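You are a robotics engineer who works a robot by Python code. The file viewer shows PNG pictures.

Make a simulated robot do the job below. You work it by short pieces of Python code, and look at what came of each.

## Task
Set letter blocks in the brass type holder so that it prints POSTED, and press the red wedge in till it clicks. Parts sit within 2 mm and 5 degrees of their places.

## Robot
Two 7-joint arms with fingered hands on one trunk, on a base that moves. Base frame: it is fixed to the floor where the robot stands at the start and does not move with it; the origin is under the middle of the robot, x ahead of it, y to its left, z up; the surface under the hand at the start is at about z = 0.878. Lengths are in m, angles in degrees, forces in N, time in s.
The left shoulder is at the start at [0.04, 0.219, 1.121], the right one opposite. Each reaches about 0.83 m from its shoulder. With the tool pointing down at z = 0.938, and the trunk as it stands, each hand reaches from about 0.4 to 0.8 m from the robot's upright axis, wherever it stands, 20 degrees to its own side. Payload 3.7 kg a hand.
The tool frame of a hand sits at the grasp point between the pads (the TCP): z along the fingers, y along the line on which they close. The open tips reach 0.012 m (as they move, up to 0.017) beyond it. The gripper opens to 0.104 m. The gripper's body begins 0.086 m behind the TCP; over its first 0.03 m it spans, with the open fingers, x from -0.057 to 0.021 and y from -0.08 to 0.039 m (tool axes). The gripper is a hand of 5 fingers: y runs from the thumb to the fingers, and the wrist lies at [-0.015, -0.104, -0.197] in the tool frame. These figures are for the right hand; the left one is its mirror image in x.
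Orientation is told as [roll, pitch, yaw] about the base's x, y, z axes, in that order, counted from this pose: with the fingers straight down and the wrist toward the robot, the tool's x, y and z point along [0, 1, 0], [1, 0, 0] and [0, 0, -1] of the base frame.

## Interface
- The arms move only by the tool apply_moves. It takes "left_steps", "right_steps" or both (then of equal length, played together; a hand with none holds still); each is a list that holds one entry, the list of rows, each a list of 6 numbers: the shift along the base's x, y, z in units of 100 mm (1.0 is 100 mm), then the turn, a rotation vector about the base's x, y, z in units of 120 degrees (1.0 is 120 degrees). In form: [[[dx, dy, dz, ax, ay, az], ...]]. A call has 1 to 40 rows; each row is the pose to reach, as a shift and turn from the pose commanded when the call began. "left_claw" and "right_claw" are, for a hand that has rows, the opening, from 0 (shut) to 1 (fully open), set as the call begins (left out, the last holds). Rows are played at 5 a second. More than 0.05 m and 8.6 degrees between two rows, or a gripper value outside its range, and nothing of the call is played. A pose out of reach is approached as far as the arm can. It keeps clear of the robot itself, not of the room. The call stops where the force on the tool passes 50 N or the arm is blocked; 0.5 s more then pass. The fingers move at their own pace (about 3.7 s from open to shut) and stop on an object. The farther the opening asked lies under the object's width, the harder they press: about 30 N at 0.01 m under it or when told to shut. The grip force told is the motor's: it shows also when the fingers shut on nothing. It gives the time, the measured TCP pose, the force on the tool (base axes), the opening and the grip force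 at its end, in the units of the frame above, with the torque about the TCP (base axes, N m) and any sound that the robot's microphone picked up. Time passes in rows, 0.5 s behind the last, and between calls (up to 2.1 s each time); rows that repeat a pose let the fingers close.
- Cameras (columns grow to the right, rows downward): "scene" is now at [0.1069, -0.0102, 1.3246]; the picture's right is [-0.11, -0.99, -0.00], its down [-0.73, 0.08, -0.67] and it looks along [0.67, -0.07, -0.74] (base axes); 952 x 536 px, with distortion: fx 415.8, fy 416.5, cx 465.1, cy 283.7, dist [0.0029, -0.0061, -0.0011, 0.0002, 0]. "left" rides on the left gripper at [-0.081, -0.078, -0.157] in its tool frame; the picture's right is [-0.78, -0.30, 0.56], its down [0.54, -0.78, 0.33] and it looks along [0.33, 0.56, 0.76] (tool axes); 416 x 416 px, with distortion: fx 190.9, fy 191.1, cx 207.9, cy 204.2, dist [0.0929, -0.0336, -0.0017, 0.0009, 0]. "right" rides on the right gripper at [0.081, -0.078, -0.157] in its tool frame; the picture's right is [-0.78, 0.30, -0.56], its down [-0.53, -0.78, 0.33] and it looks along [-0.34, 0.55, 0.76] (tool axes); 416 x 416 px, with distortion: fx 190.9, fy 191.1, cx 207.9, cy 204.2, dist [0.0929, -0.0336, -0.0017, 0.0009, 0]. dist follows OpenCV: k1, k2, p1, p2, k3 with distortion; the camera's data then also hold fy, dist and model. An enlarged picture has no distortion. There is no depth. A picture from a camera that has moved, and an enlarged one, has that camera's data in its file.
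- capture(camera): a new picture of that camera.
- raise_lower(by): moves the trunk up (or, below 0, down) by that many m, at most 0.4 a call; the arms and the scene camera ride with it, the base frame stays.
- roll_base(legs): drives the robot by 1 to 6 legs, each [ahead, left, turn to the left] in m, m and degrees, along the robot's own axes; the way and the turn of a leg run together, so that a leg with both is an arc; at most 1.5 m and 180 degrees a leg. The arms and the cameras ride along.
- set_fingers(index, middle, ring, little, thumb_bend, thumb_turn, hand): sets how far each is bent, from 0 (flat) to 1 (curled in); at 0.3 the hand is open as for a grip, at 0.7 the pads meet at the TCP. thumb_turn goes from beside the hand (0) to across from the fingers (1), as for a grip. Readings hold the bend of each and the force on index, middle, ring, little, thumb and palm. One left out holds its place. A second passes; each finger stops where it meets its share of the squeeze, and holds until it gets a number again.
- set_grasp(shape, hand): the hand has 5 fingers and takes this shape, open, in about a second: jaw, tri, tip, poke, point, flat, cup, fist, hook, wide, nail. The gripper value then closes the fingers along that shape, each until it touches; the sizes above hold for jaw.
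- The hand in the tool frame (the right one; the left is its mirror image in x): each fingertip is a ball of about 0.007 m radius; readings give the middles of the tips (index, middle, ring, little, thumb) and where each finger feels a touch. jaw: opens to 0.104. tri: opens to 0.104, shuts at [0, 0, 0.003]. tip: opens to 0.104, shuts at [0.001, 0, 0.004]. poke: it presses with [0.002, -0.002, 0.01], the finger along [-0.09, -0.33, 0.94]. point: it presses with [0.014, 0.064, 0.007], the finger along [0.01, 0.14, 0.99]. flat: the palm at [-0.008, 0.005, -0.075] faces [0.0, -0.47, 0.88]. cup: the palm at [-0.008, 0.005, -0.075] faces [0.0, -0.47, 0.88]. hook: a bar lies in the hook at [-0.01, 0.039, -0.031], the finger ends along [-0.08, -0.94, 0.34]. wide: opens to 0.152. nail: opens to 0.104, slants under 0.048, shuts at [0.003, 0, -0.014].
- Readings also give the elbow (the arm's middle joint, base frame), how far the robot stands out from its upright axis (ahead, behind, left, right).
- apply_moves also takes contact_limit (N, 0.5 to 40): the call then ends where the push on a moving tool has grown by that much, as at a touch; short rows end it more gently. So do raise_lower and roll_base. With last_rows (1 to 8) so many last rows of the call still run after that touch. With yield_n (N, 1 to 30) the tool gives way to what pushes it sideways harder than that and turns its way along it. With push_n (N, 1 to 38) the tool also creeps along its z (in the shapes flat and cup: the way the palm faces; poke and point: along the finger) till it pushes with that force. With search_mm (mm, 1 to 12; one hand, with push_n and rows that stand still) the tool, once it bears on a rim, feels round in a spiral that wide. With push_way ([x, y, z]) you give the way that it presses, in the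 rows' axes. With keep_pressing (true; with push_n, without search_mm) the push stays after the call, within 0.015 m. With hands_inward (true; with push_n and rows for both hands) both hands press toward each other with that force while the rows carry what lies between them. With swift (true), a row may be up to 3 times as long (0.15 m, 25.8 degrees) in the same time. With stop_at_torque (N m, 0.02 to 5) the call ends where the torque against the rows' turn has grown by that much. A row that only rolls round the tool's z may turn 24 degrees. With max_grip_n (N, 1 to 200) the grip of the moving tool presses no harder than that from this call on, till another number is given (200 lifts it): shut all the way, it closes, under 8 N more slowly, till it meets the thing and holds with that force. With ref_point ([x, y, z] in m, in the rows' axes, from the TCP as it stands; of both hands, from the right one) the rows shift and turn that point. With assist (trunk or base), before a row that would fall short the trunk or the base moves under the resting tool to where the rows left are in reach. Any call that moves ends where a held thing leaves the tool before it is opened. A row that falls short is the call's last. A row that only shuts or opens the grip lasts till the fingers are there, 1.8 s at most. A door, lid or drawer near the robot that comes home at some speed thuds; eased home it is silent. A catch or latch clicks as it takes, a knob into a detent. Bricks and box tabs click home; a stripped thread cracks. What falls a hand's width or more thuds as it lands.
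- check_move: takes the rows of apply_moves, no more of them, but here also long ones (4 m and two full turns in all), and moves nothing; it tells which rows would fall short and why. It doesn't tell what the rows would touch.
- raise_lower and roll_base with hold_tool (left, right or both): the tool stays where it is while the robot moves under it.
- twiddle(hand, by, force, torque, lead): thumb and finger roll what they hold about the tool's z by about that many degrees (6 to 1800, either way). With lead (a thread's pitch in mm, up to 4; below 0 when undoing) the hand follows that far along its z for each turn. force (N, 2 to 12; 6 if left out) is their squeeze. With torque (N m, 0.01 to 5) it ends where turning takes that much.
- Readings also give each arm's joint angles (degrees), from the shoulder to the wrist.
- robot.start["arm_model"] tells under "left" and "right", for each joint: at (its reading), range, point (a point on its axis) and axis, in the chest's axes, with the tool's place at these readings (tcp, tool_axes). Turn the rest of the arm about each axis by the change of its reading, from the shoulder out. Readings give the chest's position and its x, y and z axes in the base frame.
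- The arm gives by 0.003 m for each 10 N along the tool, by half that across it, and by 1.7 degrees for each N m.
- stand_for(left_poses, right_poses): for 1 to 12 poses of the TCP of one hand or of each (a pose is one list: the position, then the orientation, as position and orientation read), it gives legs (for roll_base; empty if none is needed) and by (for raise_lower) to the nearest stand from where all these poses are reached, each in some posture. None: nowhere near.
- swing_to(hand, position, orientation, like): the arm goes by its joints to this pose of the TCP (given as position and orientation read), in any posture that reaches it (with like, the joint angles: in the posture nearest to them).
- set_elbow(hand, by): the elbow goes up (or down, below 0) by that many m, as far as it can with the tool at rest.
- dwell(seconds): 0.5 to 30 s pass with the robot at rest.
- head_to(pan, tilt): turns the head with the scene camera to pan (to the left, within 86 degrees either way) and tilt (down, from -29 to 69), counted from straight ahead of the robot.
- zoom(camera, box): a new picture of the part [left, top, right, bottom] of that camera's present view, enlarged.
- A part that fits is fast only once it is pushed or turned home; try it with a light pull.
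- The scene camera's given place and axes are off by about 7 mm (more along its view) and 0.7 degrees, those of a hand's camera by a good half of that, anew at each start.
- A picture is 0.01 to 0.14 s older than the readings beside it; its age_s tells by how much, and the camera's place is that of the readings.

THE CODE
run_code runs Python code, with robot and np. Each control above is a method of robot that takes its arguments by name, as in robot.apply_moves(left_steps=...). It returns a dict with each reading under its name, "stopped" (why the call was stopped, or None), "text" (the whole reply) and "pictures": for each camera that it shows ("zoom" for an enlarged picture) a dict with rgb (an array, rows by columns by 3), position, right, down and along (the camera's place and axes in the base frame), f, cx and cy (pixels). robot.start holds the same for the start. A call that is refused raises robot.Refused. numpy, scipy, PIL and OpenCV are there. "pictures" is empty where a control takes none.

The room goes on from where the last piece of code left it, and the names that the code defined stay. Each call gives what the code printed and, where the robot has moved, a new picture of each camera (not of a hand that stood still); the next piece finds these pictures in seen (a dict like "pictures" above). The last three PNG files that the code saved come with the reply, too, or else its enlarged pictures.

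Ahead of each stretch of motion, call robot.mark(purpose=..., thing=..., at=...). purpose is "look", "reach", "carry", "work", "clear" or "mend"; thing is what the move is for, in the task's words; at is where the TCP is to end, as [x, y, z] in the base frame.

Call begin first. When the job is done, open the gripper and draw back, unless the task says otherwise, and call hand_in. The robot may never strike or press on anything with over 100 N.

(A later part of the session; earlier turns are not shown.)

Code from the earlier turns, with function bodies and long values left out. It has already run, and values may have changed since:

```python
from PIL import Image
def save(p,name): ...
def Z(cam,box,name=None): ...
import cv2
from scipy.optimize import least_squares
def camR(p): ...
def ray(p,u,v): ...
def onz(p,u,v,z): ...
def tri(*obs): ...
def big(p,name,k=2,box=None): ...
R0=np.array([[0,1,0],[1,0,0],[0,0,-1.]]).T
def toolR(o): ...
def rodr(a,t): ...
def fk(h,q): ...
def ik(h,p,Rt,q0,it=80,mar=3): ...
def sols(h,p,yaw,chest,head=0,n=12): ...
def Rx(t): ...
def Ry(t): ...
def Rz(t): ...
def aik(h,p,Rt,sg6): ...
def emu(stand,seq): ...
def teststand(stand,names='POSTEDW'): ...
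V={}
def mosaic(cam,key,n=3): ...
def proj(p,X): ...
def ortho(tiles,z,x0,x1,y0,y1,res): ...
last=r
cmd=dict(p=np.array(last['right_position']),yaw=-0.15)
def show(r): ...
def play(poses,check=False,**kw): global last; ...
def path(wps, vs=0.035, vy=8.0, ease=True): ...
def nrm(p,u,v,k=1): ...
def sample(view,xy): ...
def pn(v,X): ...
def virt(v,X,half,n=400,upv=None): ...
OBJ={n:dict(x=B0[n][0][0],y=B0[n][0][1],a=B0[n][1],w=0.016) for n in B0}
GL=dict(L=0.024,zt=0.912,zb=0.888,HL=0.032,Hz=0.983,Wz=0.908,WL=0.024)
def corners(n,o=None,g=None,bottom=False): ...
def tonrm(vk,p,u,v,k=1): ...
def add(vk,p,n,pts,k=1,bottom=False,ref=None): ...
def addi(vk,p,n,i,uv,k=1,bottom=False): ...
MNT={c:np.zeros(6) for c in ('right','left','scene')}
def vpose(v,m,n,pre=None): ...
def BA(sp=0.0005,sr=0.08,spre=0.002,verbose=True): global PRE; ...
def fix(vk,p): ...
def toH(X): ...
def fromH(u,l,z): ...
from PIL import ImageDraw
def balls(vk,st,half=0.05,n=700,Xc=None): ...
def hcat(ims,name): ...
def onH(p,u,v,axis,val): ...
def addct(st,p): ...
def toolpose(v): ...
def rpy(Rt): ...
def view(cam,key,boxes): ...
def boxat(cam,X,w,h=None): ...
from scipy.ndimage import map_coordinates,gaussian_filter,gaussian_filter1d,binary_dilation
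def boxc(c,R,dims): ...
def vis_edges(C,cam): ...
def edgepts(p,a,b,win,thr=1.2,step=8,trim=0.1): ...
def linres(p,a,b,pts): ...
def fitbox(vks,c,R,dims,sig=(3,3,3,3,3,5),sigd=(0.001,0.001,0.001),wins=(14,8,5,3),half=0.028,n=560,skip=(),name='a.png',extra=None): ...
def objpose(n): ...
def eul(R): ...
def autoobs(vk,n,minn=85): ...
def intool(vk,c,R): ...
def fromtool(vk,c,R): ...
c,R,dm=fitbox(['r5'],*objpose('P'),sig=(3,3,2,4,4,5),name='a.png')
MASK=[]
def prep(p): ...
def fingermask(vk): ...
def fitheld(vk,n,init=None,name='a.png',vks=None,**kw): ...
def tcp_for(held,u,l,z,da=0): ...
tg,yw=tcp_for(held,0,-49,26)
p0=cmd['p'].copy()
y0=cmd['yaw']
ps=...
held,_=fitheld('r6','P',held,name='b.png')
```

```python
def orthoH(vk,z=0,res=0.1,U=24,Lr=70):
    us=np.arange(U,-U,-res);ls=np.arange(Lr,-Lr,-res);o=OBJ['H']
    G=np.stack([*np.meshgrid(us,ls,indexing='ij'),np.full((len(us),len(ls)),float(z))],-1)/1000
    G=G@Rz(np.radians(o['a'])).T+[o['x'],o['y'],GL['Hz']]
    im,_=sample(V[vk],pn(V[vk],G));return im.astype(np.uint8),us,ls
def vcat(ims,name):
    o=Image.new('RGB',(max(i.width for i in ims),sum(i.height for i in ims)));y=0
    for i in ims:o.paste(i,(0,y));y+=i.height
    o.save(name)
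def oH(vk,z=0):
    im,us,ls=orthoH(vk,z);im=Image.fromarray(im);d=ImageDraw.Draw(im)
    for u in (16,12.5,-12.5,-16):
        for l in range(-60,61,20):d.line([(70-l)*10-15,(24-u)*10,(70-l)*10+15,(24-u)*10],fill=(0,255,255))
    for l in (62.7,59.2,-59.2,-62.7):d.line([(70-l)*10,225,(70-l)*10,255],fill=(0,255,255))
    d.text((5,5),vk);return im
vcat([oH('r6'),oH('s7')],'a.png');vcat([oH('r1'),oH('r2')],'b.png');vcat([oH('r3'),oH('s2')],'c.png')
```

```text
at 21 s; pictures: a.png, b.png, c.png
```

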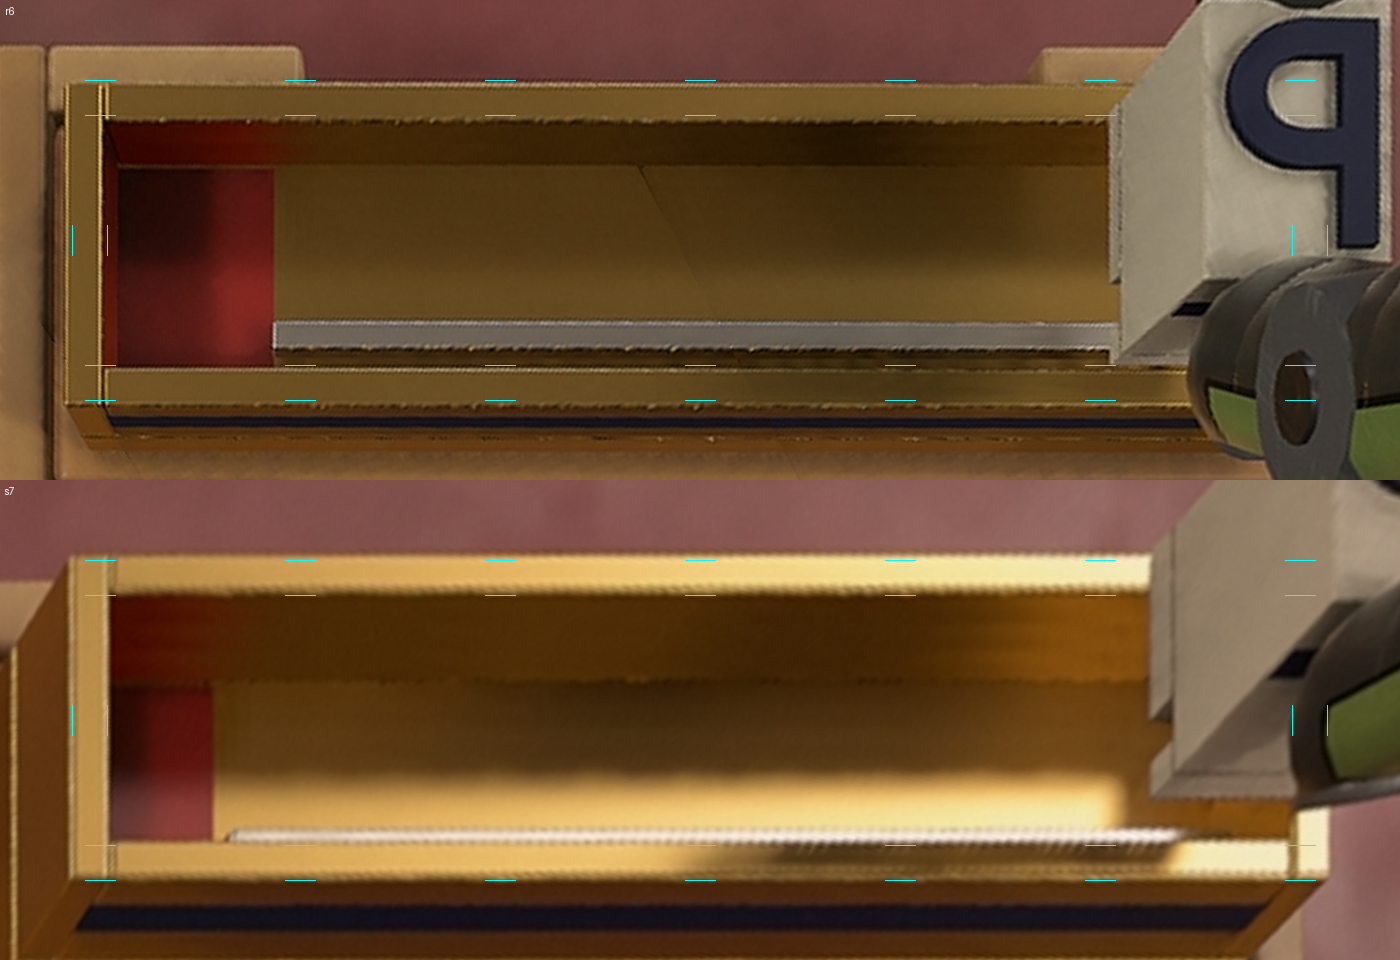

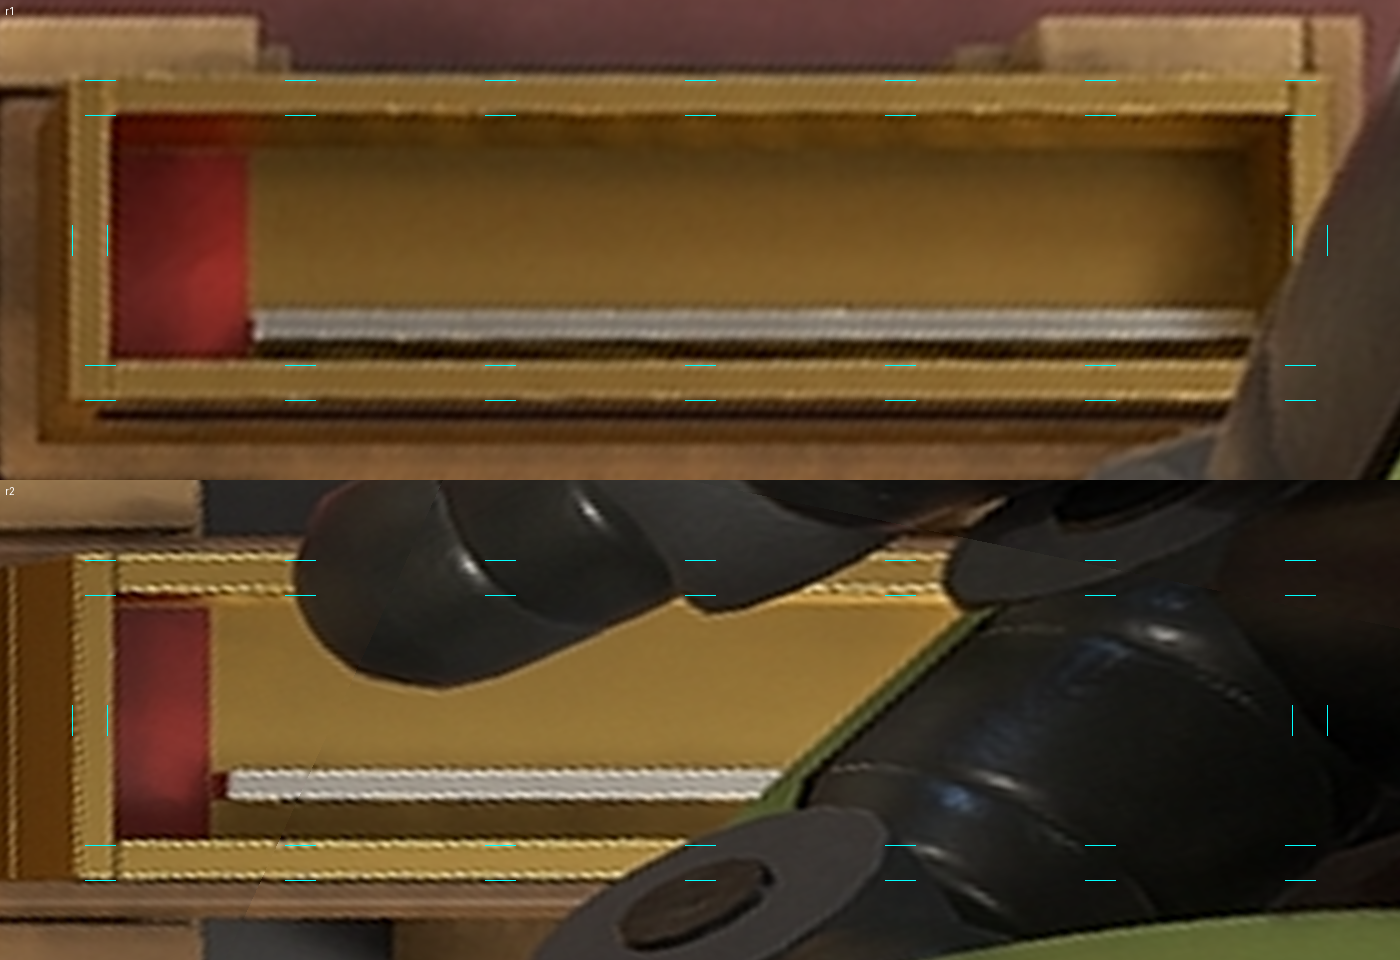

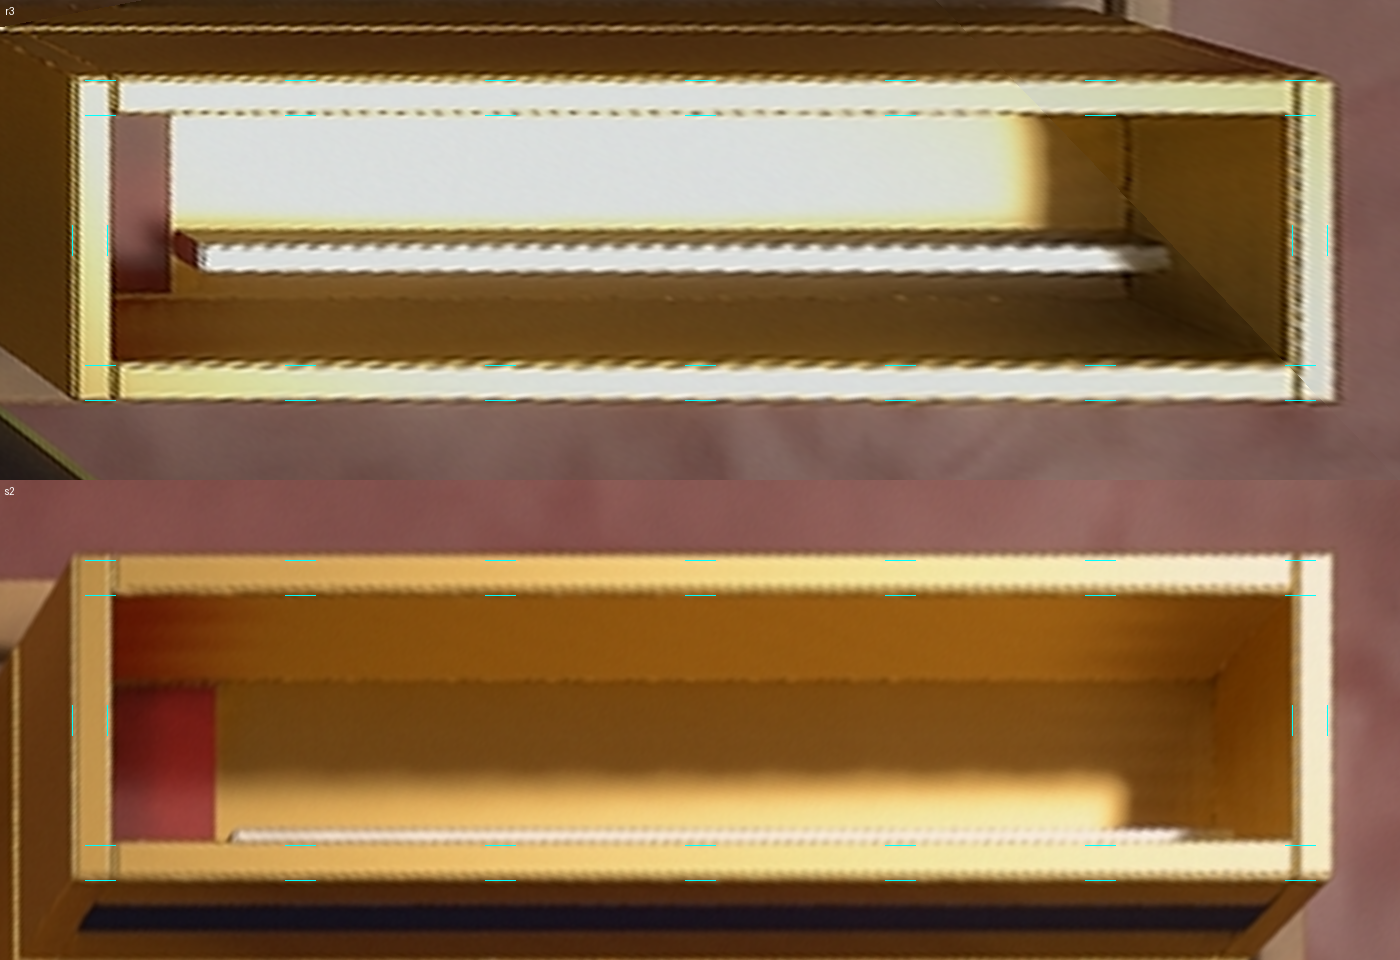

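```python
from scipy.signal import find_peaks
def prof(vk,l0,l1,z=0):
    im,us,ls=orthoH(vk,z,res=0.05);m=(ls<max(l0,l1))&(ls>min(l0,l1));pr=np.sqrt(im[:,m].astype(float)).mean(1)*16
    g=np.gradient(gaussian_filter1d(pr,1.5,axis=0),axis=0);gm=np.linalg.norm(g,axis=1);pk,_=find_peaks(gm,height=1.2)
    return [(round(float(us[i]),2),round(float(gm[i]*np.sign(g[i].sum())),1)) for i in pk if abs(us[i])<20]
for vk in ('r6','s7','r3','r1','r0'):
    print(vk,toH(V[vk]['t']).round(0))
    for seg in ((35,20),(-15,-30)):print('   ',prof(vk,*seg))
im,us,ls=orthoH('r6',0,res=0.04,U=20,Lr=70);Image.fromarray(im[:,:1000]).save('a.png')
```

```text
r6 [-78.  30. 186.]
    [(16.2, -6.8), (15.8, 20.4), (15.4, -17.6), (15.0, 4.7), (12.5, 1.6), (11.95, -12.2), (11.45, 3.0), (7.95, -2.1), (7.55, 6.5), (-7.4, 1.3), (-7.7, -4.1), (-8.05, 18.8), (-8.45, -10.6), (-8.75, 2.5), (-10.35, 3.3), (-10.8, -22.7), (-11.2, 6.0), (-11.45, -1.6), (-11.75, 3.7), (-12.4, -11.5), (-12.7, 30.7), (-13.1, -17.1), (-13.45, 4.3), (-16.05, 2.2), (-16.5, -11.6), (-16.9, 2.3), (-17.3, 4.7), (-17.65, -11.1), (-18.0, 3.8), (-18.35, -4.5), (-18.65, 11.7), (-19.05, -5.3), (-19.35, 4.3), (-19.65, -3.2), (-19.9, 5.3)]
    [(16.05, -2.8), (15.65, 8.3), (15.25, -5.3), (12.6, -1.4), (11.85, -14.4), (11.4, 3.3), (7.85, -2.5), (7.5, 5.8), (-8.2, 11.2), (-8.55, -4.8), (-10.45, 4.2), (-10.9, -25.5), (-11.25, 5.5), (-11.5, -2.7), (-11.85, 6.6), (-12.2, -1.6), (-12.5, -1.6), (-12.9, 8.5), (-13.3, -4.6), (-16.2, 7.6), (-16.6, -10.5), (-17.0, 2.5), (-17.45, 4.5), (-17.8, -12.1), (-18.1, 3.9), (-18.45, -4.9), (-18.75, 13.5), (-19.05, -5.0), (-19.5, 3.0)]
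s7 [-423.  334.  463.]
    [(17.15, -1.7), (16.5, 7.6), (13.35, -5.3), (12.6, -10.1), (11.95, 2.8), (3.8, 1.9), (-5.35, 2.5), (-6.3, 2.2), (-11.15, 5.8), (-11.95, -6.7), (-12.5, 2.2), (-15.2, -5.2), (-16.0, -10.6), (-16.65, 2.2), (-17.9, 2.0), (-18.5, -5.4)]
    [(17.25, -1.6), (16.5, 9.4), (13.4, -7.1), (12.6, -11.3), (11.95, 3.4), (4.2, -1.6), (3.65, 1.8), (-5.25, 3.7), (-10.65, -1.4), (-11.2, 3.3), (-12.2, -15.6), (-12.9, 1.5), (-14.45, 3.2), (-15.4, 2.4), (-16.0, -8.0), (-17.85, 1.8), (-18.5, -5.5)]
r3 [ 93. 210. 146.]
    [(17.4, 1.4), (16.95, -9.2), (16.6, 21.3), (15.85, 10.1), (13.0, -7.1), (12.55, 6.8), (2.1, -1.5), (1.65, 1.3), (1.05, -16.6), (0.55, 5.9), (0.15, -2.6), (-0.4, 9.7), (-2.5, 1.4), (-3.1, -18.6), (-3.6, 3.3), (-4.05, -1.7), (-5.75, -2.3), (-11.55, -5.3), (-12.0, 13.8), (-12.8, 10.0), (-15.2, 1.5), (-15.85, -16.3), (-16.35, 5.1)]
    [(17.05, -6.3), (16.65, 13.3), (15.9, 13.0), (15.3, -1.3), (13.0, -6.6), (12.5, 6.0), (2.25, -1.4), (1.75, 1.7), (1.05, -18.3), (0.55, 6.4), (0.15, -2.3), (-0.6, 9.8), (-2.45, 1.5), (-3.15, -19.3), (-3.7, 4.2), (-4.2, -1.9), (-4.95, -1.4), (-11.45, -3.8), (-11.95, 8.4), (-12.7, 10.8), (-15.9, -13.4), (-16.45, 4.0)]
r1 [-187.  192.  542.]
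    [(17.55, -2.4), (16.7, 7.0), (15.65, -2.5), (13.75, 1.9), (12.55, -8.6), (11.85, 4.1), (9.25, 1.4), (-6.95, 5.2), (-7.9, -1.9), (-8.95, 2.5), (-10.1, -13.1), (-11.15, -3.1), (-11.8, 14.0), (-12.9, -3.7), (-14.9, 2.1), (-15.85, -7.5), (-16.45, 1.8), (-17.15, -7.4), (-17.8, 8.7), (-18.85, -2.3)]
    [(17.5, -2.8), (16.65, 6.9), (15.65, -2.8), (13.75, 2.3), (12.7, -8.3), (11.95, 3.8), (-6.1, -1.4), (-6.95, 5.8), (-7.9, -2.5), (-8.95, 3.5), (-10.1, -15.2), (-10.75, 3.0), (-11.2, -1.7), (-11.8, 13.5), (-12.85, -4.3), (-14.95, 3.0), (-15.9, -8.9), (-16.5, -1.8), (-17.15, -7.7), (-17.75, 9.1), (-18.95, -2.2)]
r0 [-291.  124.  432.]
    [(17.5, -2.2), (16.8, 5.9), (16.0, -4.2), (13.65, 2.1), (12.7, -10.9), (11.95, 4.2), (7.0, -1.7), (6.35, 3.5), (-8.4, -1.8), (-9.1, 7.4), (-9.9, -2.9), (-11.4, -1.6), (-12.0, 1.3), (-12.6, -3.0), (-15.05, 2.1), (-16.05, -13.3), (-16.75, 7.5), (-17.95, -5.8), (-18.55, 1.9), (-19.15, -1.7), (-19.7, 4.5)]
    [(17.45, -1.8), (16.65, 4.8), (15.8, -1.7), (12.8, -10.7), (12.05, 4.7), (6.25, 1.7), (-9.25, 5.4), (-10.15, -1.2), (-11.7, -5.3), (-12.45, 2.2), (-14.85, 1.4), (-16.0, -12.6), (-16.65, 7.7), (-17.95, -6.7), (-18.55, 1.6), (-19.65, 5.7)]
at 21 s; pictures: a.png
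```

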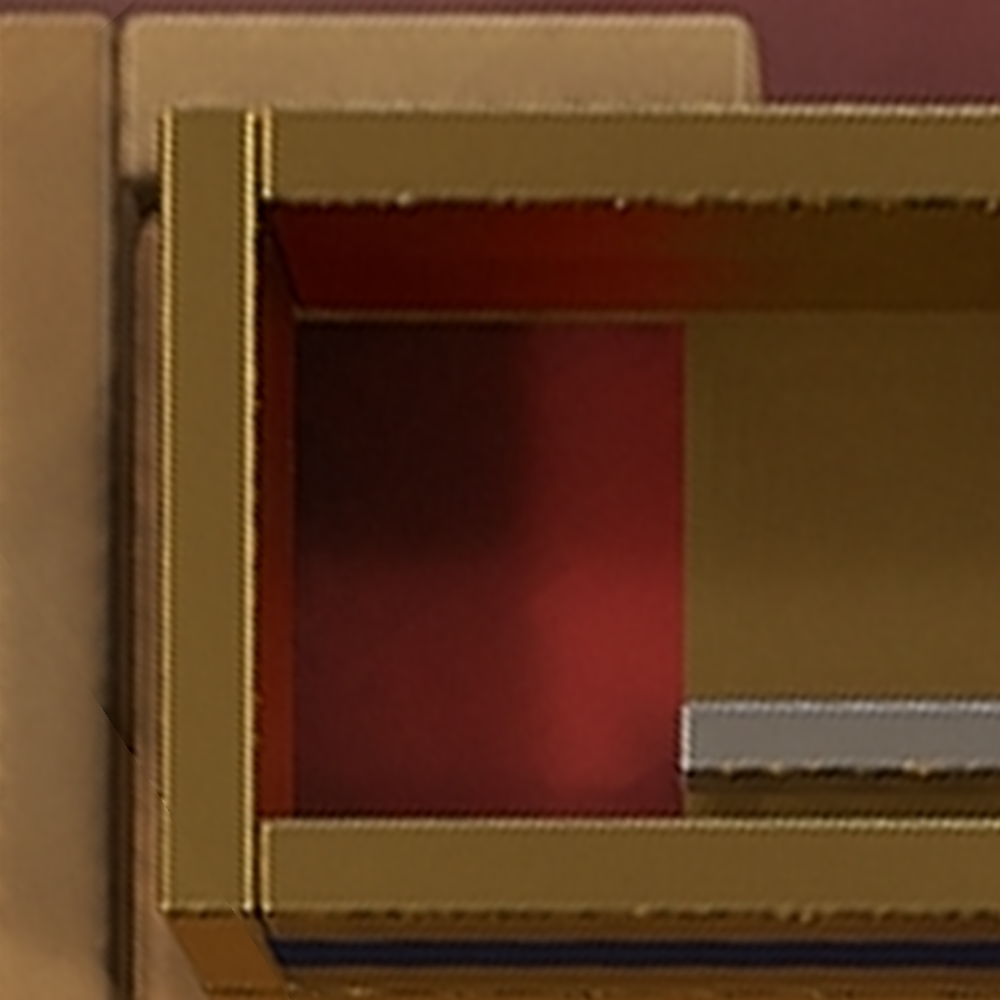

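```python
def register(vk,lmin=-35,quiet=False):
    v=V[vk];v['R'],v['t']=vpose(v,MNT[v['cam']],np.zeros(6))
    im,us,ls=orthoH(vk,0,res=0.05);I=np.sqrt(im.astype(float))*16
    ed=[(16.2,1),(12.35,-1),(-12.35,1),(-16.2,-1)] if v['cam']=='right' else [(16.25,1),(12.35,-1),(-16.25,-1)]
    def grad(pr): return np.gradient(gaussian_filter1d(pr[:,:2].sum(1),2))
    def best(g,xs,ed,c0,w):
        sh=np.arange(c0-w,c0+w,0.02);sc=sum(np.tanh(s*np.interp(-(e+sh),-xs,g)/15) for e,s in ed);return sh[sc.argmax()],sc.max()
    c0,_=best(grad(I[:,(ls<50)&(ls>max(lmin,0))].mean(1)),us,ed,0,2.5);P=[]
    for l in np.arange(52,lmin,-6):
        P.append((l,*best(grad(I[:,abs(ls-l)<3].mean(1)),us,ed,c0,0.6)))
    P=np.array(P);s=least_squares(lambda x:np.r_[(x[0]+x[1]*P[:,0]-P[:,1])/0.06,x[1]/0.003],[c0,0],loss='soft_l1');a,b=s.x
    dl,sc=best(grad(I[abs(us-3)<5].mean(0)),ls,[(62.9,1),(58.9,-1)],0,2.0)
    o=fromH(0,0,0);Q=Rz(b);v['R']=Q@v['R'];v['t']=o+Q@(v['t']-fromH(a,dl,0))
    if not quiet:print(vk,'reg du %.2f dyaw %.2f dl %.2f (score %.1f) resid %.2f'%(a,np.degrees(b),dl,sc,np.std(a+b*P[:,0]-P[:,1])))
def relH(c,R,n):
    C=toH(boxc(c,R,objpose(n)[2]));e=eul(Rz(-np.radians(OBJ['H']['a']))@R)
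    print('   in holder: top ctr',C[:4].mean(0).round(2),'bottom ctr',C[4:].mean(0).round(2),'rpy',e.round(2),'| bottom u',C[4:,0].round(2),'l',C[4:,1].round(2));return C,e
def measure(rk,sk,n,lmin=-35,init=None):
    global held
    register(rk,lmin);register(sk,lmin)
    h,w=fitheld(rk,n,init or held,name=None);relH(*w,n)
    held,w=fitheld(rk,n,h,vks=[rk,sk]);return relH(*w,n)
C,e=measure('r6','s7','P')
```

```text
r6 reg du -0.43 dyaw 0.15 dl 1.06 (score 1.2) resid 0.02
s7 reg du 0.29 dyaw -0.01 dl 0.26 (score 1.7) resid 0.02
world [ 0.5589 -0.4337  1.0063] [ 0.59 -0.   -9.49] | in tool [-0.22 -1.03 -0.07] [ 0.43 -0.09  0.86] | rms 0.19 76 [0.17 0.2  0.36 0.2  0.49 0.23]
   in holder: top ctr [ -2.52 -47.42  27.86] bottom ctr [ -2.52 -47.2    7.09] rpy [ 0.59 -0.    0.21] | bottom u [-14.55 -14.49   9.51   9.46] l [-39.26 -55.24 -55.15 -39.17]
world [ 0.5588 -0.4335  1.0066] [ 0.5   0.16 -9.42] | in tool [-0.09 -1.19 -0.35] [0.33 0.07 0.93] | rms 0.4 145 [0.12 0.09 0.12 0.15 0.45 0.21]
   in holder: top ctr [ -2.67 -47.29  28.14] bottom ctr [ -2.73 -47.11   7.36] rpy [0.5  0.16 0.28] | bottom u [-14.77 -14.69   9.31   9.23] l [-39.18 -55.16 -55.04 -39.06]
at 21 s; pictures: a.png
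```

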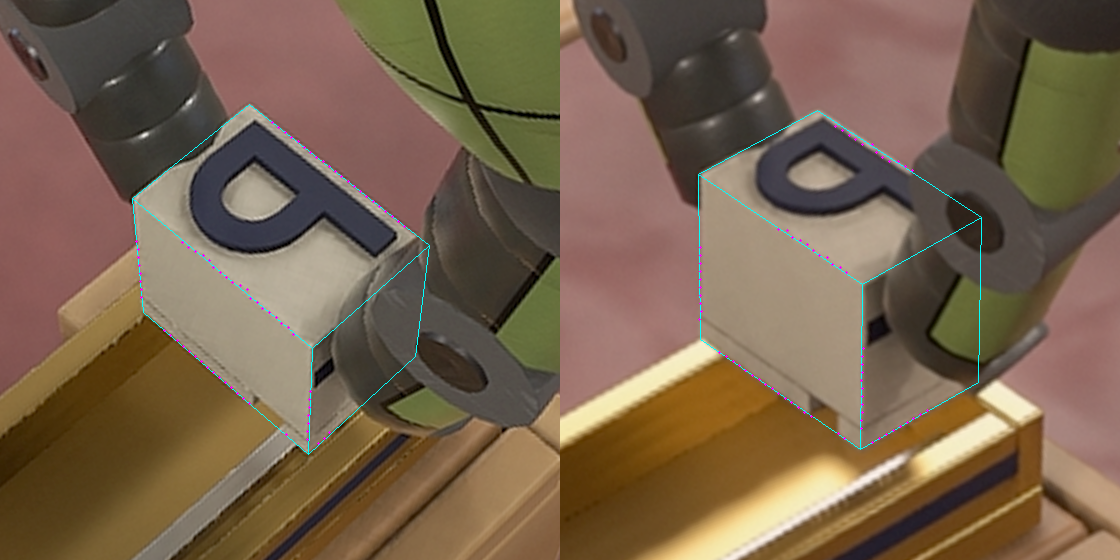

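```python
def dH(du,dl,dz): return Rz(np.radians(OBJ['H']['a']))@np.array([du,dl,dz])/1000
cnt=[10]
def look(n,lmin=-35,fit=True):
    cnt[0]+=1;rk,sk=f'r{cnt[0]}',f's{cnt[0]}';look.k=(rk,sk)
    view('right',rk,[[150,195,250,295],[60,160,190,290]]);view('scene',sk,[[530,215,690,305]])
    if fit:return measure(rk,sk,n,lmin)
def step(du,dl,dz,da=0,n=2,**kw):
    p0,y0=cmd['p'].copy(),cmd['yaw'];return play([(p0+dH(du,dl,dz)*(i+1)/n,y0+da*(i+1)/n) for i in range(n)],**kw)
r=step(2.7,-1.5,-5.8,-0.2,n=3)
C,e=look('P')
```

```text
t 21.9 stop None | pos [0.5643, -0.4373, 0.9999] [0.3, 0.0, -10.3] cmd [ 0.5647 -0.4377  0.9999] -10.32 | F [-0.4, -0.3, 0.2] T [0.0, -0.02, -0.03] | w 0.0195 g 10.6 [8.9, 0.1, 0.0, 0.0, 8.9, 0.0]
   tips [0.0008, 0.0144, 0.0043] [0.0011, -0.0187, 0.0031] q [115.1, 90.0, -121.1, 105.1, -110.7, 51.4, -147.1] chest [0.115, 0.048, 1.231]
   >> right_touch: [[0.0019, 0.0111, 0.0037], -, -, -, [0.0005, -0.0123, 0.0035]]
   >> right joints allow a turn about the tool's z of: [330.0, -10.0]
r11 cam tcp [ 0.5639 -0.4365  1.0007] [  0.14   0.19 -10.25] minus cmd [-0.8  1.2  0.9]
r11 reg du 0.67 dyaw -0.05 dl 0.64 (score 1.3) resid 0.02
s11 reg du 0.32 dyaw 0.01 dl 0.20 (score 1.7) resid 0.02
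world [ 0.5618 -0.4358  1.0009] [ 0.61 -0.1  -9.99] | in tool [ 0.34 -2.27 -0.15] [ 0.47 -0.29  0.26] | rms 0.31 79 [0.19 0.2  0.36 0.2  0.69 0.28]
   in holder: top ctr [  0.69 -49.02  22.44] bottom ctr [  0.73 -48.8    1.67] rpy [ 0.61 -0.1  -0.29] | bottom u [-11.24 -11.32  12.69  12.77] l [-40.74 -56.73 -56.85 -40.86]
world [ 0.5621 -0.4361  1.0005] [  0.99   0.62 -10.09] | in tool [ 0.1  -1.87  0.25] [0.85 0.43 0.16] | rms 0.37 154 [0.12 0.09 0.12 0.15 0.43 0.18]
   in holder: top ctr [  1.08 -49.27  22.04] bottom ctr [  0.86 -48.91   1.27] rpy [ 0.99  0.62 -0.39] | bottom u [-11.08 -11.19  12.81  12.92] l [-40.83 -56.82 -56.98 -41.  ]
at 22 s; pictures: scene, right, a.png
```

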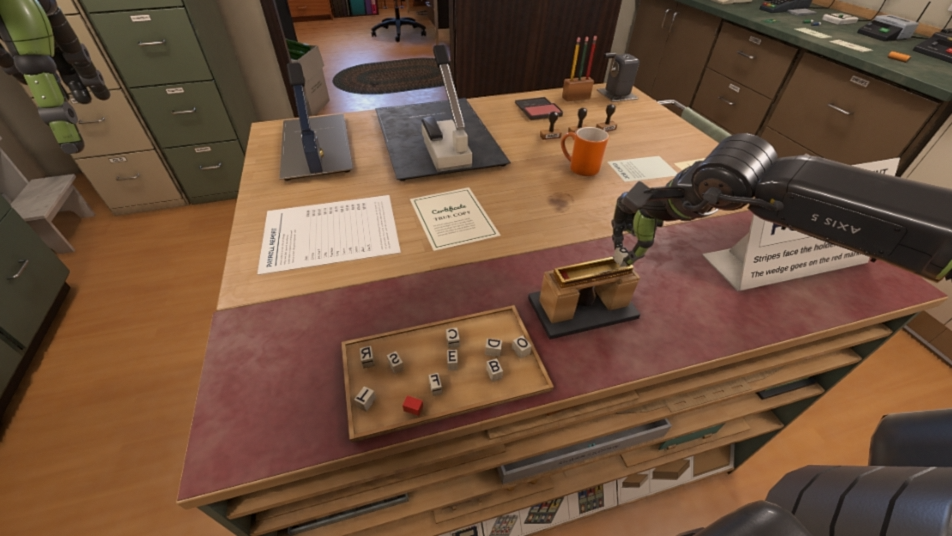

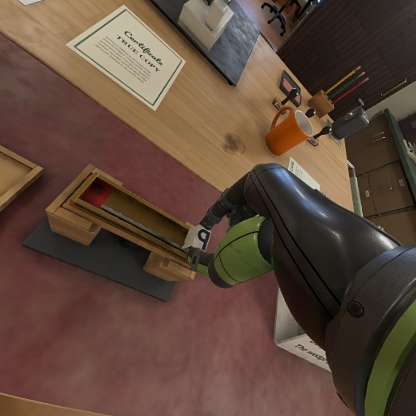

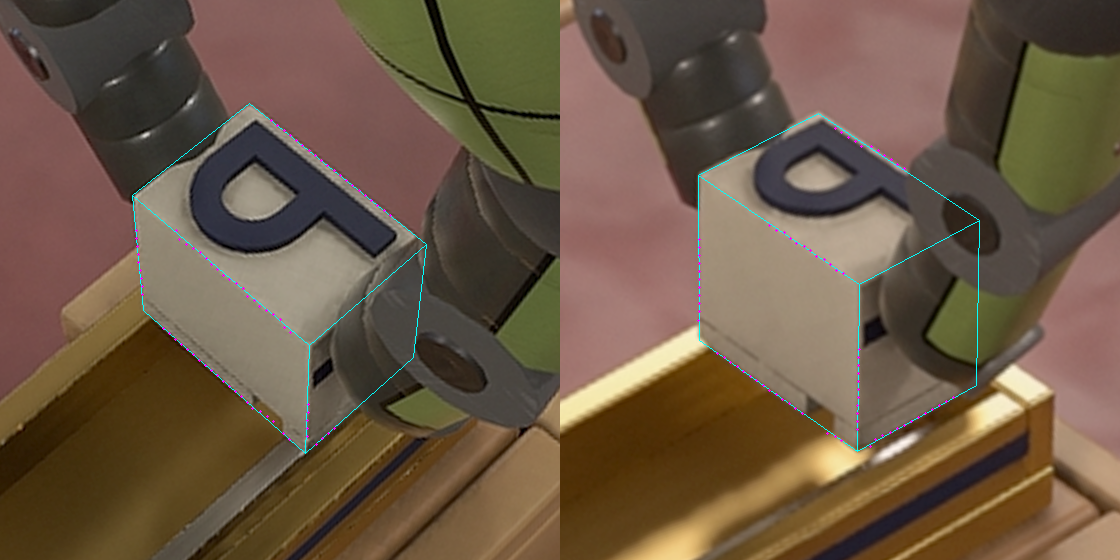

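```python
def steps(L,**kw):
    p0,y0=cmd['p'].copy(),cmd['yaw'];return play([(p0+dH(*s[:3]),y0+(s[3] if len(s)>3 else 0)) for s in L],**kw)
r=steps([(-0.7,0,-0.5,0.2),(-0.9,0,-1.4,0.2),(-0.9,0,-2.6,0.2),(-0.9,0,-4.3,0.2)],contact_limit=3)
C,e=look('P')
```

```text
t 23.8 stop None | pos [0.5636, -0.438, 0.9952] [0.3, 0.0, -10.3] cmd [ 0.5638 -0.4376  0.9956] -10.12 | F [-0.5, -0.5, 0.5] T [-0.01, -0.02, -0.05] | w 0.0196 g 10.5 [8.9, 0.0, 0.0, 0.0, 9.1, 0.0]
   tips [0.0008, 0.0144, 0.0043] [0.0011, -0.0187, 0.0031] q [114.5, 90.1, -121.3, 105.0, -111.1, 50.6, -146.9] chest [0.115, 0.048, 1.2309]
   >> right_touch: [[0.0014, 0.0111, 0.0041], -, -, -, [0.0012, -0.0131, 0.0032]]
   >> right joints allow a turn about the tool's z of: [330.0, -10.0]
r12 cam tcp [ 0.5622 -0.4384  0.9939] [  0.22   0.09 -10.41] minus cmd [-1.7 -0.8 -1.7]
r12 reg du -0.76 dyaw 0.18 dl -0.38 (score 1.2) resid 0.02
s12 reg du 0.23 dyaw 0.03 dl 0.24 (score 1.7) resid 0.03
world [ 0.562  -0.4367  0.9941] [  0.35   0.48 -10.3 ] | in tool [ 1.55 -0.52 -0.21] [0.12 0.4  0.11] | rms 0.26 85 [0.18 0.21 0.38 0.19 0.47 0.22]
   in holder: top ctr [  1.02 -49.91  15.63] bottom ctr [  0.85 -49.78  -5.14] rpy [ 0.35  0.48 -0.59] | bottom u [-11.07 -11.23  12.77  12.94] l [-41.67 -57.65 -57.9  -41.92]
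world [ 0.5601 -0.4349  0.9976] [-0.14  0.6  -9.43] | in tool [ 3.06 -2.69 -3.76] [-0.36  0.52  0.98] | rms 0.72 147 [0.13 0.09 0.14 0.16 0.47 0.22]
   in holder: top ctr [ -1.12 -48.39  19.18] bottom ctr [ -1.34 -48.44  -1.59] rpy [-0.14  0.6   0.27] | bottom u [-13.38 -13.3   10.7   10.62] l [-40.51 -56.49 -56.38 -40.39]
at 24 s; pictures: scene, right, a.png
```

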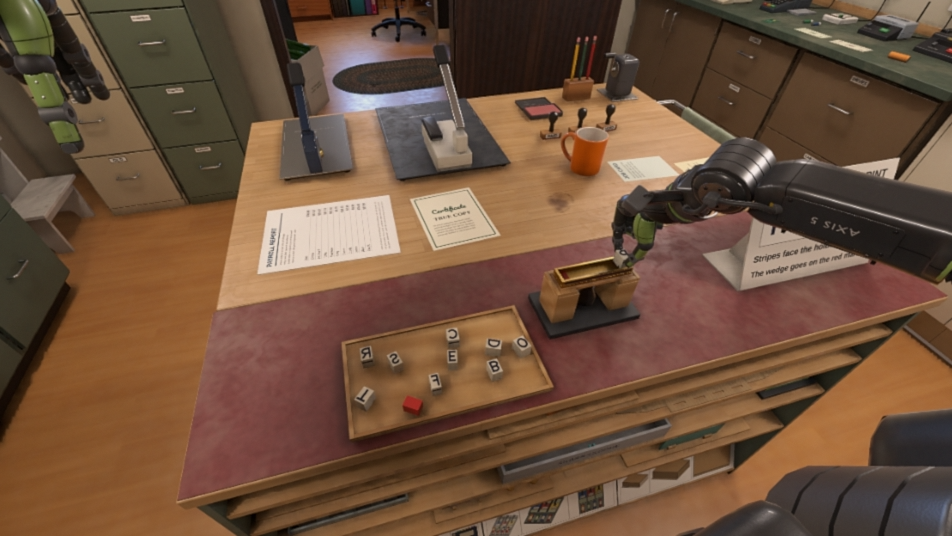

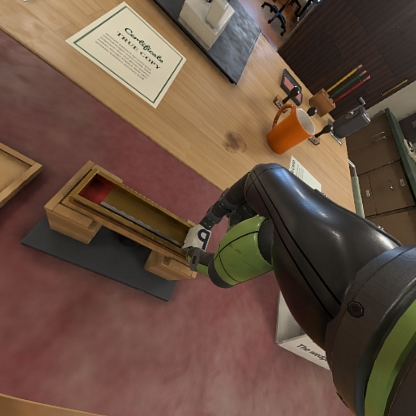

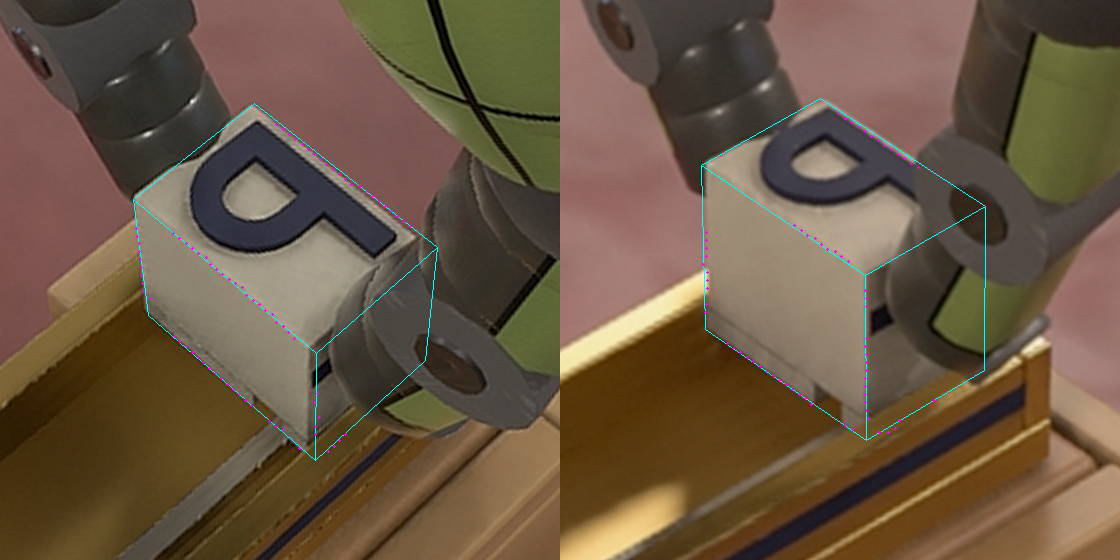

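```python
def register(vk,lmin=-35,quiet=False):
    v=V[vk];v['R'],v['t']=vpose(v,MNT[v['cam']],np.zeros(6));hand=v['cam']=='right'
    ed=[(16.17,1),(12.35,-1),(-12.35,1),(-16.17,-1)] if hand else [(16.25,1),(12.35,-1),(-16.25,-1)]
    def grad(pr): return np.gradient(gaussian_filter1d(pr[:,:2].sum(1),2))
    def best(g,xs,ed,c0,w):
        from scipy.interpolate import CubicSpline
        f=CubicSpline(xs[::-1],g[::-1]);sh=np.arange(c0-w,c0+w,0.005);sc=sum(np.tanh(s*f(e+sh)/25) for e,s in ed);return sh[sc.argmax()],sc.max()
    if hand:
        # height: blend of two readings and the commanded one
        t,_=toolpose(v);z=0.2*t[2]+0.3*v['state']['right_position'][2]+0.5*(v['cmd']['p'][2]+register.oz);v['t']=v['t']+[0,0,z-t[2]]
    im,us,ls=orthoH(vk,0,res=0.05);I=np.sqrt(im.astype(float))*16
    c0,_=best(grad(I[:,(ls<55)&(ls>max(lmin,0))].mean(1)),us,ed,0,2.5);P=[];Wd=[]
    for l in np.arange(54,lmin,-4):
        g=grad(I[:,abs(ls-l)<2].mean(1));P.append((l,*best(g,us,ed,c0,0.6)))
        if hand: s=[best(g,us,[e],P[-1][1],0.25)[0] for e in ed];Wd.append((s[0]-s[2]+s[1]-s[3])/2)
    P=np.array(P);s=least_squares(lambda x:np.r_[(x[0]+x[1]*P[:,0]-P[:,1])/0.06,x[1]/0.003],[c0,0],loss='soft_l1');a,b=s.x
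    dl,sc=best(grad(I[abs(us-3)<5].mean(0)),ls,[(62.9,1),(58.9,-1)],0,2.0)
    o=fromH(0,0,0);Q=Rz(b);v['R']=Q@v['R'];v['t']=o+Q@(v['t']-fromH(a,dl,0))
    if not quiet:print(vk,'reg du %.2f dyaw %.2f dl %.2f (score %.1f) resid %.2f'%(a,np.degrees(b),dl,sc,np.std(a+b*P[:,0]-P[:,1])),('cam %s z by scale %.1f'%(toH(v['t']).round(2),toH(v['t'])[2]/(1+np.median(Wd)/28.5)) if hand else ''))
register.oz=0
for rk,sk in (('r6','s7'),('r11','s11'),('r12','s12')): measure(rk,sk,'P',init=(np.array([0,-0.0015,0]),R0.T))
r=steps([(0,-0.4,-2),(0,-0.9,-4),(0,-1.5,-5.5),(0,-1.6,-6.4)],contact_limit=3)
C,e=look('P')
```

```text
r6 reg du -0.59 dyaw 0.14 dl 0.96 (score 1.0) resid 0.01 cam [-77.45  28.47 185.97] z by scale 186.4
s7 reg du 0.28 dyaw -0.02 dl 0.25 (score 1.3) resid 0.02 
world [ 0.5591 -0.4336  1.0059] [ 0.59 -0.05 -9.48] | in tool [-0.12 -0.87  0.32] [ 0.43 -0.14  0.87] | rms 0.18 78 [0.17 0.19 0.35 0.2  0.48 0.22]
   in holder: top ctr [ -2.35 -47.33  27.47] bottom ctr [ -2.34 -47.11   6.69] rpy [ 0.59 -0.05  0.22] | bottom u [-14.37 -14.31   9.69   9.63] l [-39.17 -55.15 -55.06 -39.07]
world [ 0.5586 -0.433   1.0071] [ 0.18  1.34 -9.63] | in tool [ 0.44 -1.41 -0.85] [0.02 1.25 0.72] | rms 0.61 146 [0.12 0.09 0.12 0.15 0.43 0.21]
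   in holder: top ctr [ -2.89 -46.75  28.65] bottom ctr [ -3.38 -46.69   7.87] rpy [0.18 1.34 0.07] | bottom u [-15.39 -15.37   8.63   8.61] l [-38.71 -54.7  -54.67 -38.68]
r11 reg du 0.39 dyaw -0.04 dl 0.55 (score 0.9) resid 0.02 cam [-73.77  26.86 180.27] z by scale 180.4
s11 reg du 0.32 dyaw 0.01 dl 0.21 (score 1.3) resid 0.02 
world [ 0.5621 -0.4358  1.0002] [ 0.68 -0.05 -9.99] | in tool [ 0.39 -1.94  0.59] [ 0.54 -0.24  0.25] | rms 0.31 83 [0.18 0.2  0.36 0.2  0.6  0.25]
   in holder: top ctr [  1.01 -48.97  21.7 ] bottom ctr [  1.04 -48.73   0.93] rpy [ 0.68 -0.05 -0.29] | bottom u [-10.93 -11.01  13.    13.08] l [-40.68 -56.66 -56.78 -40.8 ]
world [ 0.5617 -0.4352  1.0013] [  0.38   1.54 -10.42] | in tool [ 0.97 -2.45 -0.59] [ 0.24  1.36 -0.18] | rms 0.58 154 [0.14 0.09 0.12 0.14 0.53 0.23]
   in holder: top ctr [  0.52 -48.39  22.89] bottom ctr [ -0.04 -48.25   2.12] rpy [ 0.38  1.54 -0.72] | bottom u [-11.94 -12.14  11.85  12.06] l [-40.11 -56.09 -56.39 -40.41]
r12 reg du -0.21 dyaw 0.14 dl -0.48 (score 0.9) resid 0.02 cam [-74.74  25.58 175.31] z by scale 175.4
s12 reg du 0.24 dyaw 0.02 dl 0.22 (score 1.3) resid 0.02 
world [ 0.5615 -0.4367  0.9951] [  0.5    0.54 -10.28] | in tool [ 1.48 -0.94 -1.17] [0.28 0.45 0.13] | rms 0.23 81 [0.18 0.23 0.4  0.21 0.48 0.22]
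   in holder: top ctr [  0.6  -49.98  16.59] bottom ctr [  0.41 -49.79  -4.18] rpy [ 0.5   0.54 -0.58] | bottom u [-11.51 -11.67  12.33  12.49] l [-41.68 -57.66 -57.91 -41.92]
world [ 0.5606 -0.4358  0.9966] [ 0.03  0.66 -9.99] | in tool [ 2.25 -2.05 -2.76] [-0.19  0.58  0.41] | rms 0.57 141 [0.12 0.1  0.14 0.16 0.44 0.2 ]
   in holder: top ctr [ -0.5  -49.2   18.18] bottom ctr [ -0.73 -49.18  -2.6 ] rpy [ 0.03  0.66 -0.29] | bottom u [-12.69 -12.78  11.22  11.31] l [-41.13 -57.12 -57.24 -41.25]
t 25.5 stop None | pos [0.5622, -0.4389, 0.9899] [0.3, -0.1, -10.3] cmd [ 0.5636 -0.4391  0.9892] -10.12 | F [0.1, 0.8, 1.6] T [-0.02, 0.0, -0.01] | w 0.0198 g 9.7 [9.1, 0.1, 0.1, 0.1, 9.4, 0.0]
   tips [0.0008, 0.0144, 0.0043] [0.0011, -0.0187, 0.0031] q [113.7, 90.0, -121.7, 104.7, -111.5, 49.5, -146.6] chest [0.115, 0.0481, 1.231]
   >> right_touch: [[0.0011, 0.0111, 0.0037], -, -, -, [0.0009, -0.0137, 0.0026]]
   >> right joints allow a turn about the tool's z of: [330.0, -10.0]
r13 cam tcp [ 0.5621 -0.4384  0.9898] [  0.2    0.08 -10.33] minus cmd [-1.5  0.7  0.6]
r13 reg du -0.37 dyaw -0.14 dl 0.16 (score 1.1) resid 0.02 cam [-74.63  25.17 169.66] z by scale 170.0
s13 reg du 0.49 dyaw -0.17 dl 0.27 (score 1.3) resid 0.02 
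world [ 0.5599 -0.4345  0.9956] [ -0.36   4.53 -12.07] | in tool [ 3.47 -2.87 -5.72] [-0.56  4.44 -1.76] | rms 0.35 80 [0.19 0.2  0.36 0.2  0.62 0.27]
   in holder: top ctr [ -1.35 -48.08  17.1 ] bottom ctr [ -2.99 -48.15  -3.61] rpy [-0.36  4.53 -2.37] | bottom u [-14.62 -15.27   8.64   9.29] l [-39.67 -55.64 -56.63 -40.66]
world [ 0.5603 -0.4363  0.9915] [  0.24  -0.28 -10.77] | in tool [ 1.82 -2.17 -1.64] [ 0.05 -0.36 -0.44] | rms 0.4 131 [0.11 0.09 0.11 0.15 0.41 0.19]
   in holder: top ctr [ -0.67 -49.72  13.01] bottom ctr [ -0.57 -49.64  -7.77] rpy [ 0.24 -0.28 -1.07] | bottom u [-12.42 -12.72  11.28  11.58] l [-41.42 -57.4  -57.85 -41.87]
at 25 s; pictures: scene, right, a.png
```

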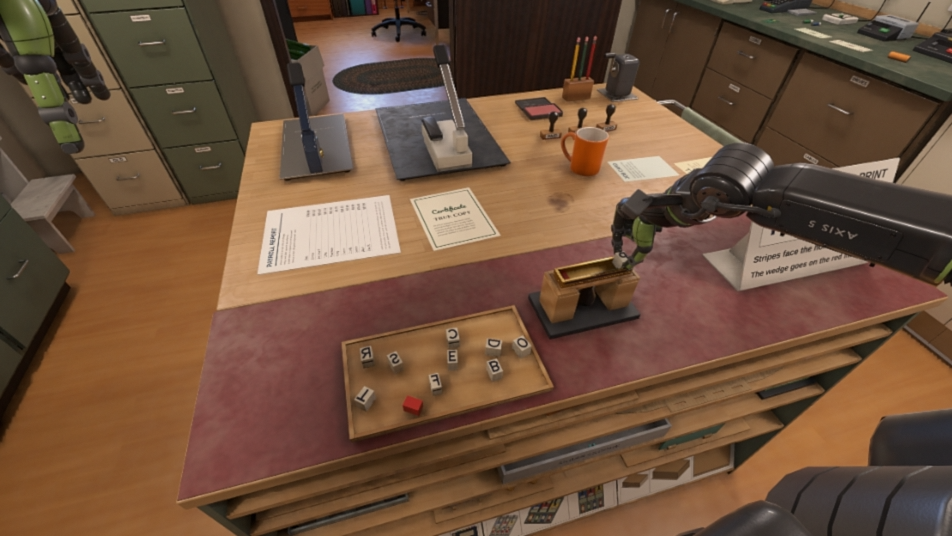

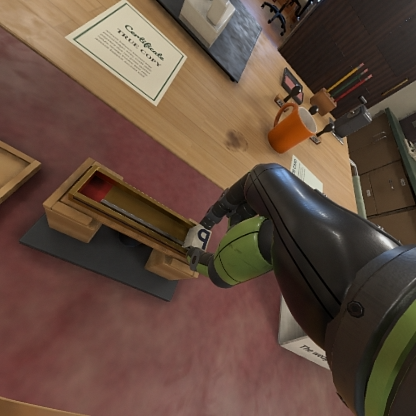

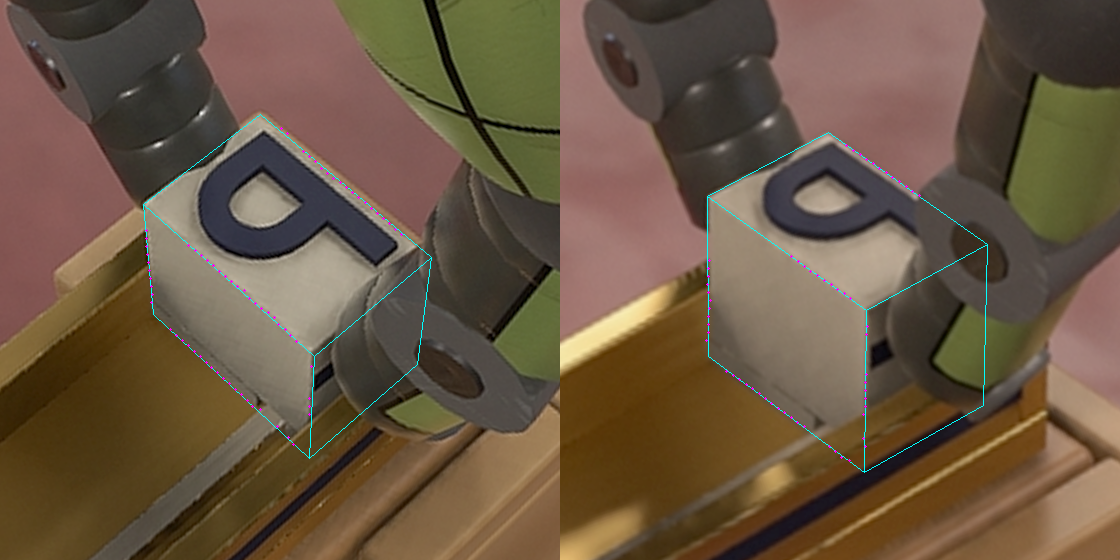

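```python
robot.mark(purpose='clear',thing='letter block P',at=(cmd['p']+[0,0,0.03]).tolist())
r=steps([(0,0,0),(0,0,0),(0,0,0),(0,0,3),(0,0,10),(0,2,20),(0,6,30)],right_claw=0.40)
look('P',fit=False);rk,sk=look.k;register(rk);register(sk)
def fitset(vks,n,l,name='a.png',free=False):
    c,R,dm=fitbox(vks,fromH(0,l,11.2 if n!='W' else 8.6),Rz(np.radians(OBJ['H']['a'])),objpose(n)[2],sig=(1,2,0.01 if not free else 1,0.01 if not free else 2,0.01,2),wins=(14,8,5,3),skip=[(4,5),(1,5)],name=name);print(n,fitbox.rms,fitbox.n);return relH(c,R,n)
fitset([rk],'P',-50.9);fitset([sk],'P',-50.9,'b.png');
```

```text
t 28.1 stop None | pos [0.5646, -0.4319, 1.0191] [0.3, -0.1, -10.3] cmd [ 0.5646 -0.4332  1.0192] -10.12 | F [0.3, -0.4, 0.0] T [0.03, -0.03, -0.01] | w 0.0426 g 0.1 [0.0, 0.0, 0.1, 0.0, 0.0, 0.1]
   tips [-0.0003, 0.0275, 0.0043] [0.0008, -0.0284, 0.0024] q [115.6, 90.1, -118.1, 106.1, -109.7, 54.9, -147.3] chest [0.1151, 0.0482, 1.231]
   >> right joints allow a turn about the tool's z of: [330.0, -10.0]
r14 cam tcp [ 0.5647 -0.432   1.0182] [  0.16  -0.08 -10.26] minus cmd [ 0.1  1.2 -1. ]
r14 reg du 1.25 dyaw -0.25 dl 0.05 (score 0.7) resid 0.02 cam [-75.3   32.17 198.84] z by scale 198.7
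s14 reg du 0.46 dyaw -0.22 dl 0.16 (score 1.2) resid 0.02 
P 0.25302028371411023 118
   in holder: top ctr [  0.39 -50.42  11.2 ] bottom ctr [  0.39 -50.42  -9.58] rpy [ 0.   -0.   -1.41] | bottom u [-11.42 -11.81  12.19  12.58] l [-42.14 -58.12 -58.71 -42.73]
P 0.44415177137084183 110
   in holder: top ctr [  0.98 -51.19  11.2 ] bottom ctr [  0.98 -51.19  -9.58] rpy [ 0.   -0.   -1.67] | bottom u [-10.78 -11.25  12.75  13.21] l [-42.86 -58.83 -59.53 -43.55]
at 28 s; pictures: scene, right, a.png, b.png
```

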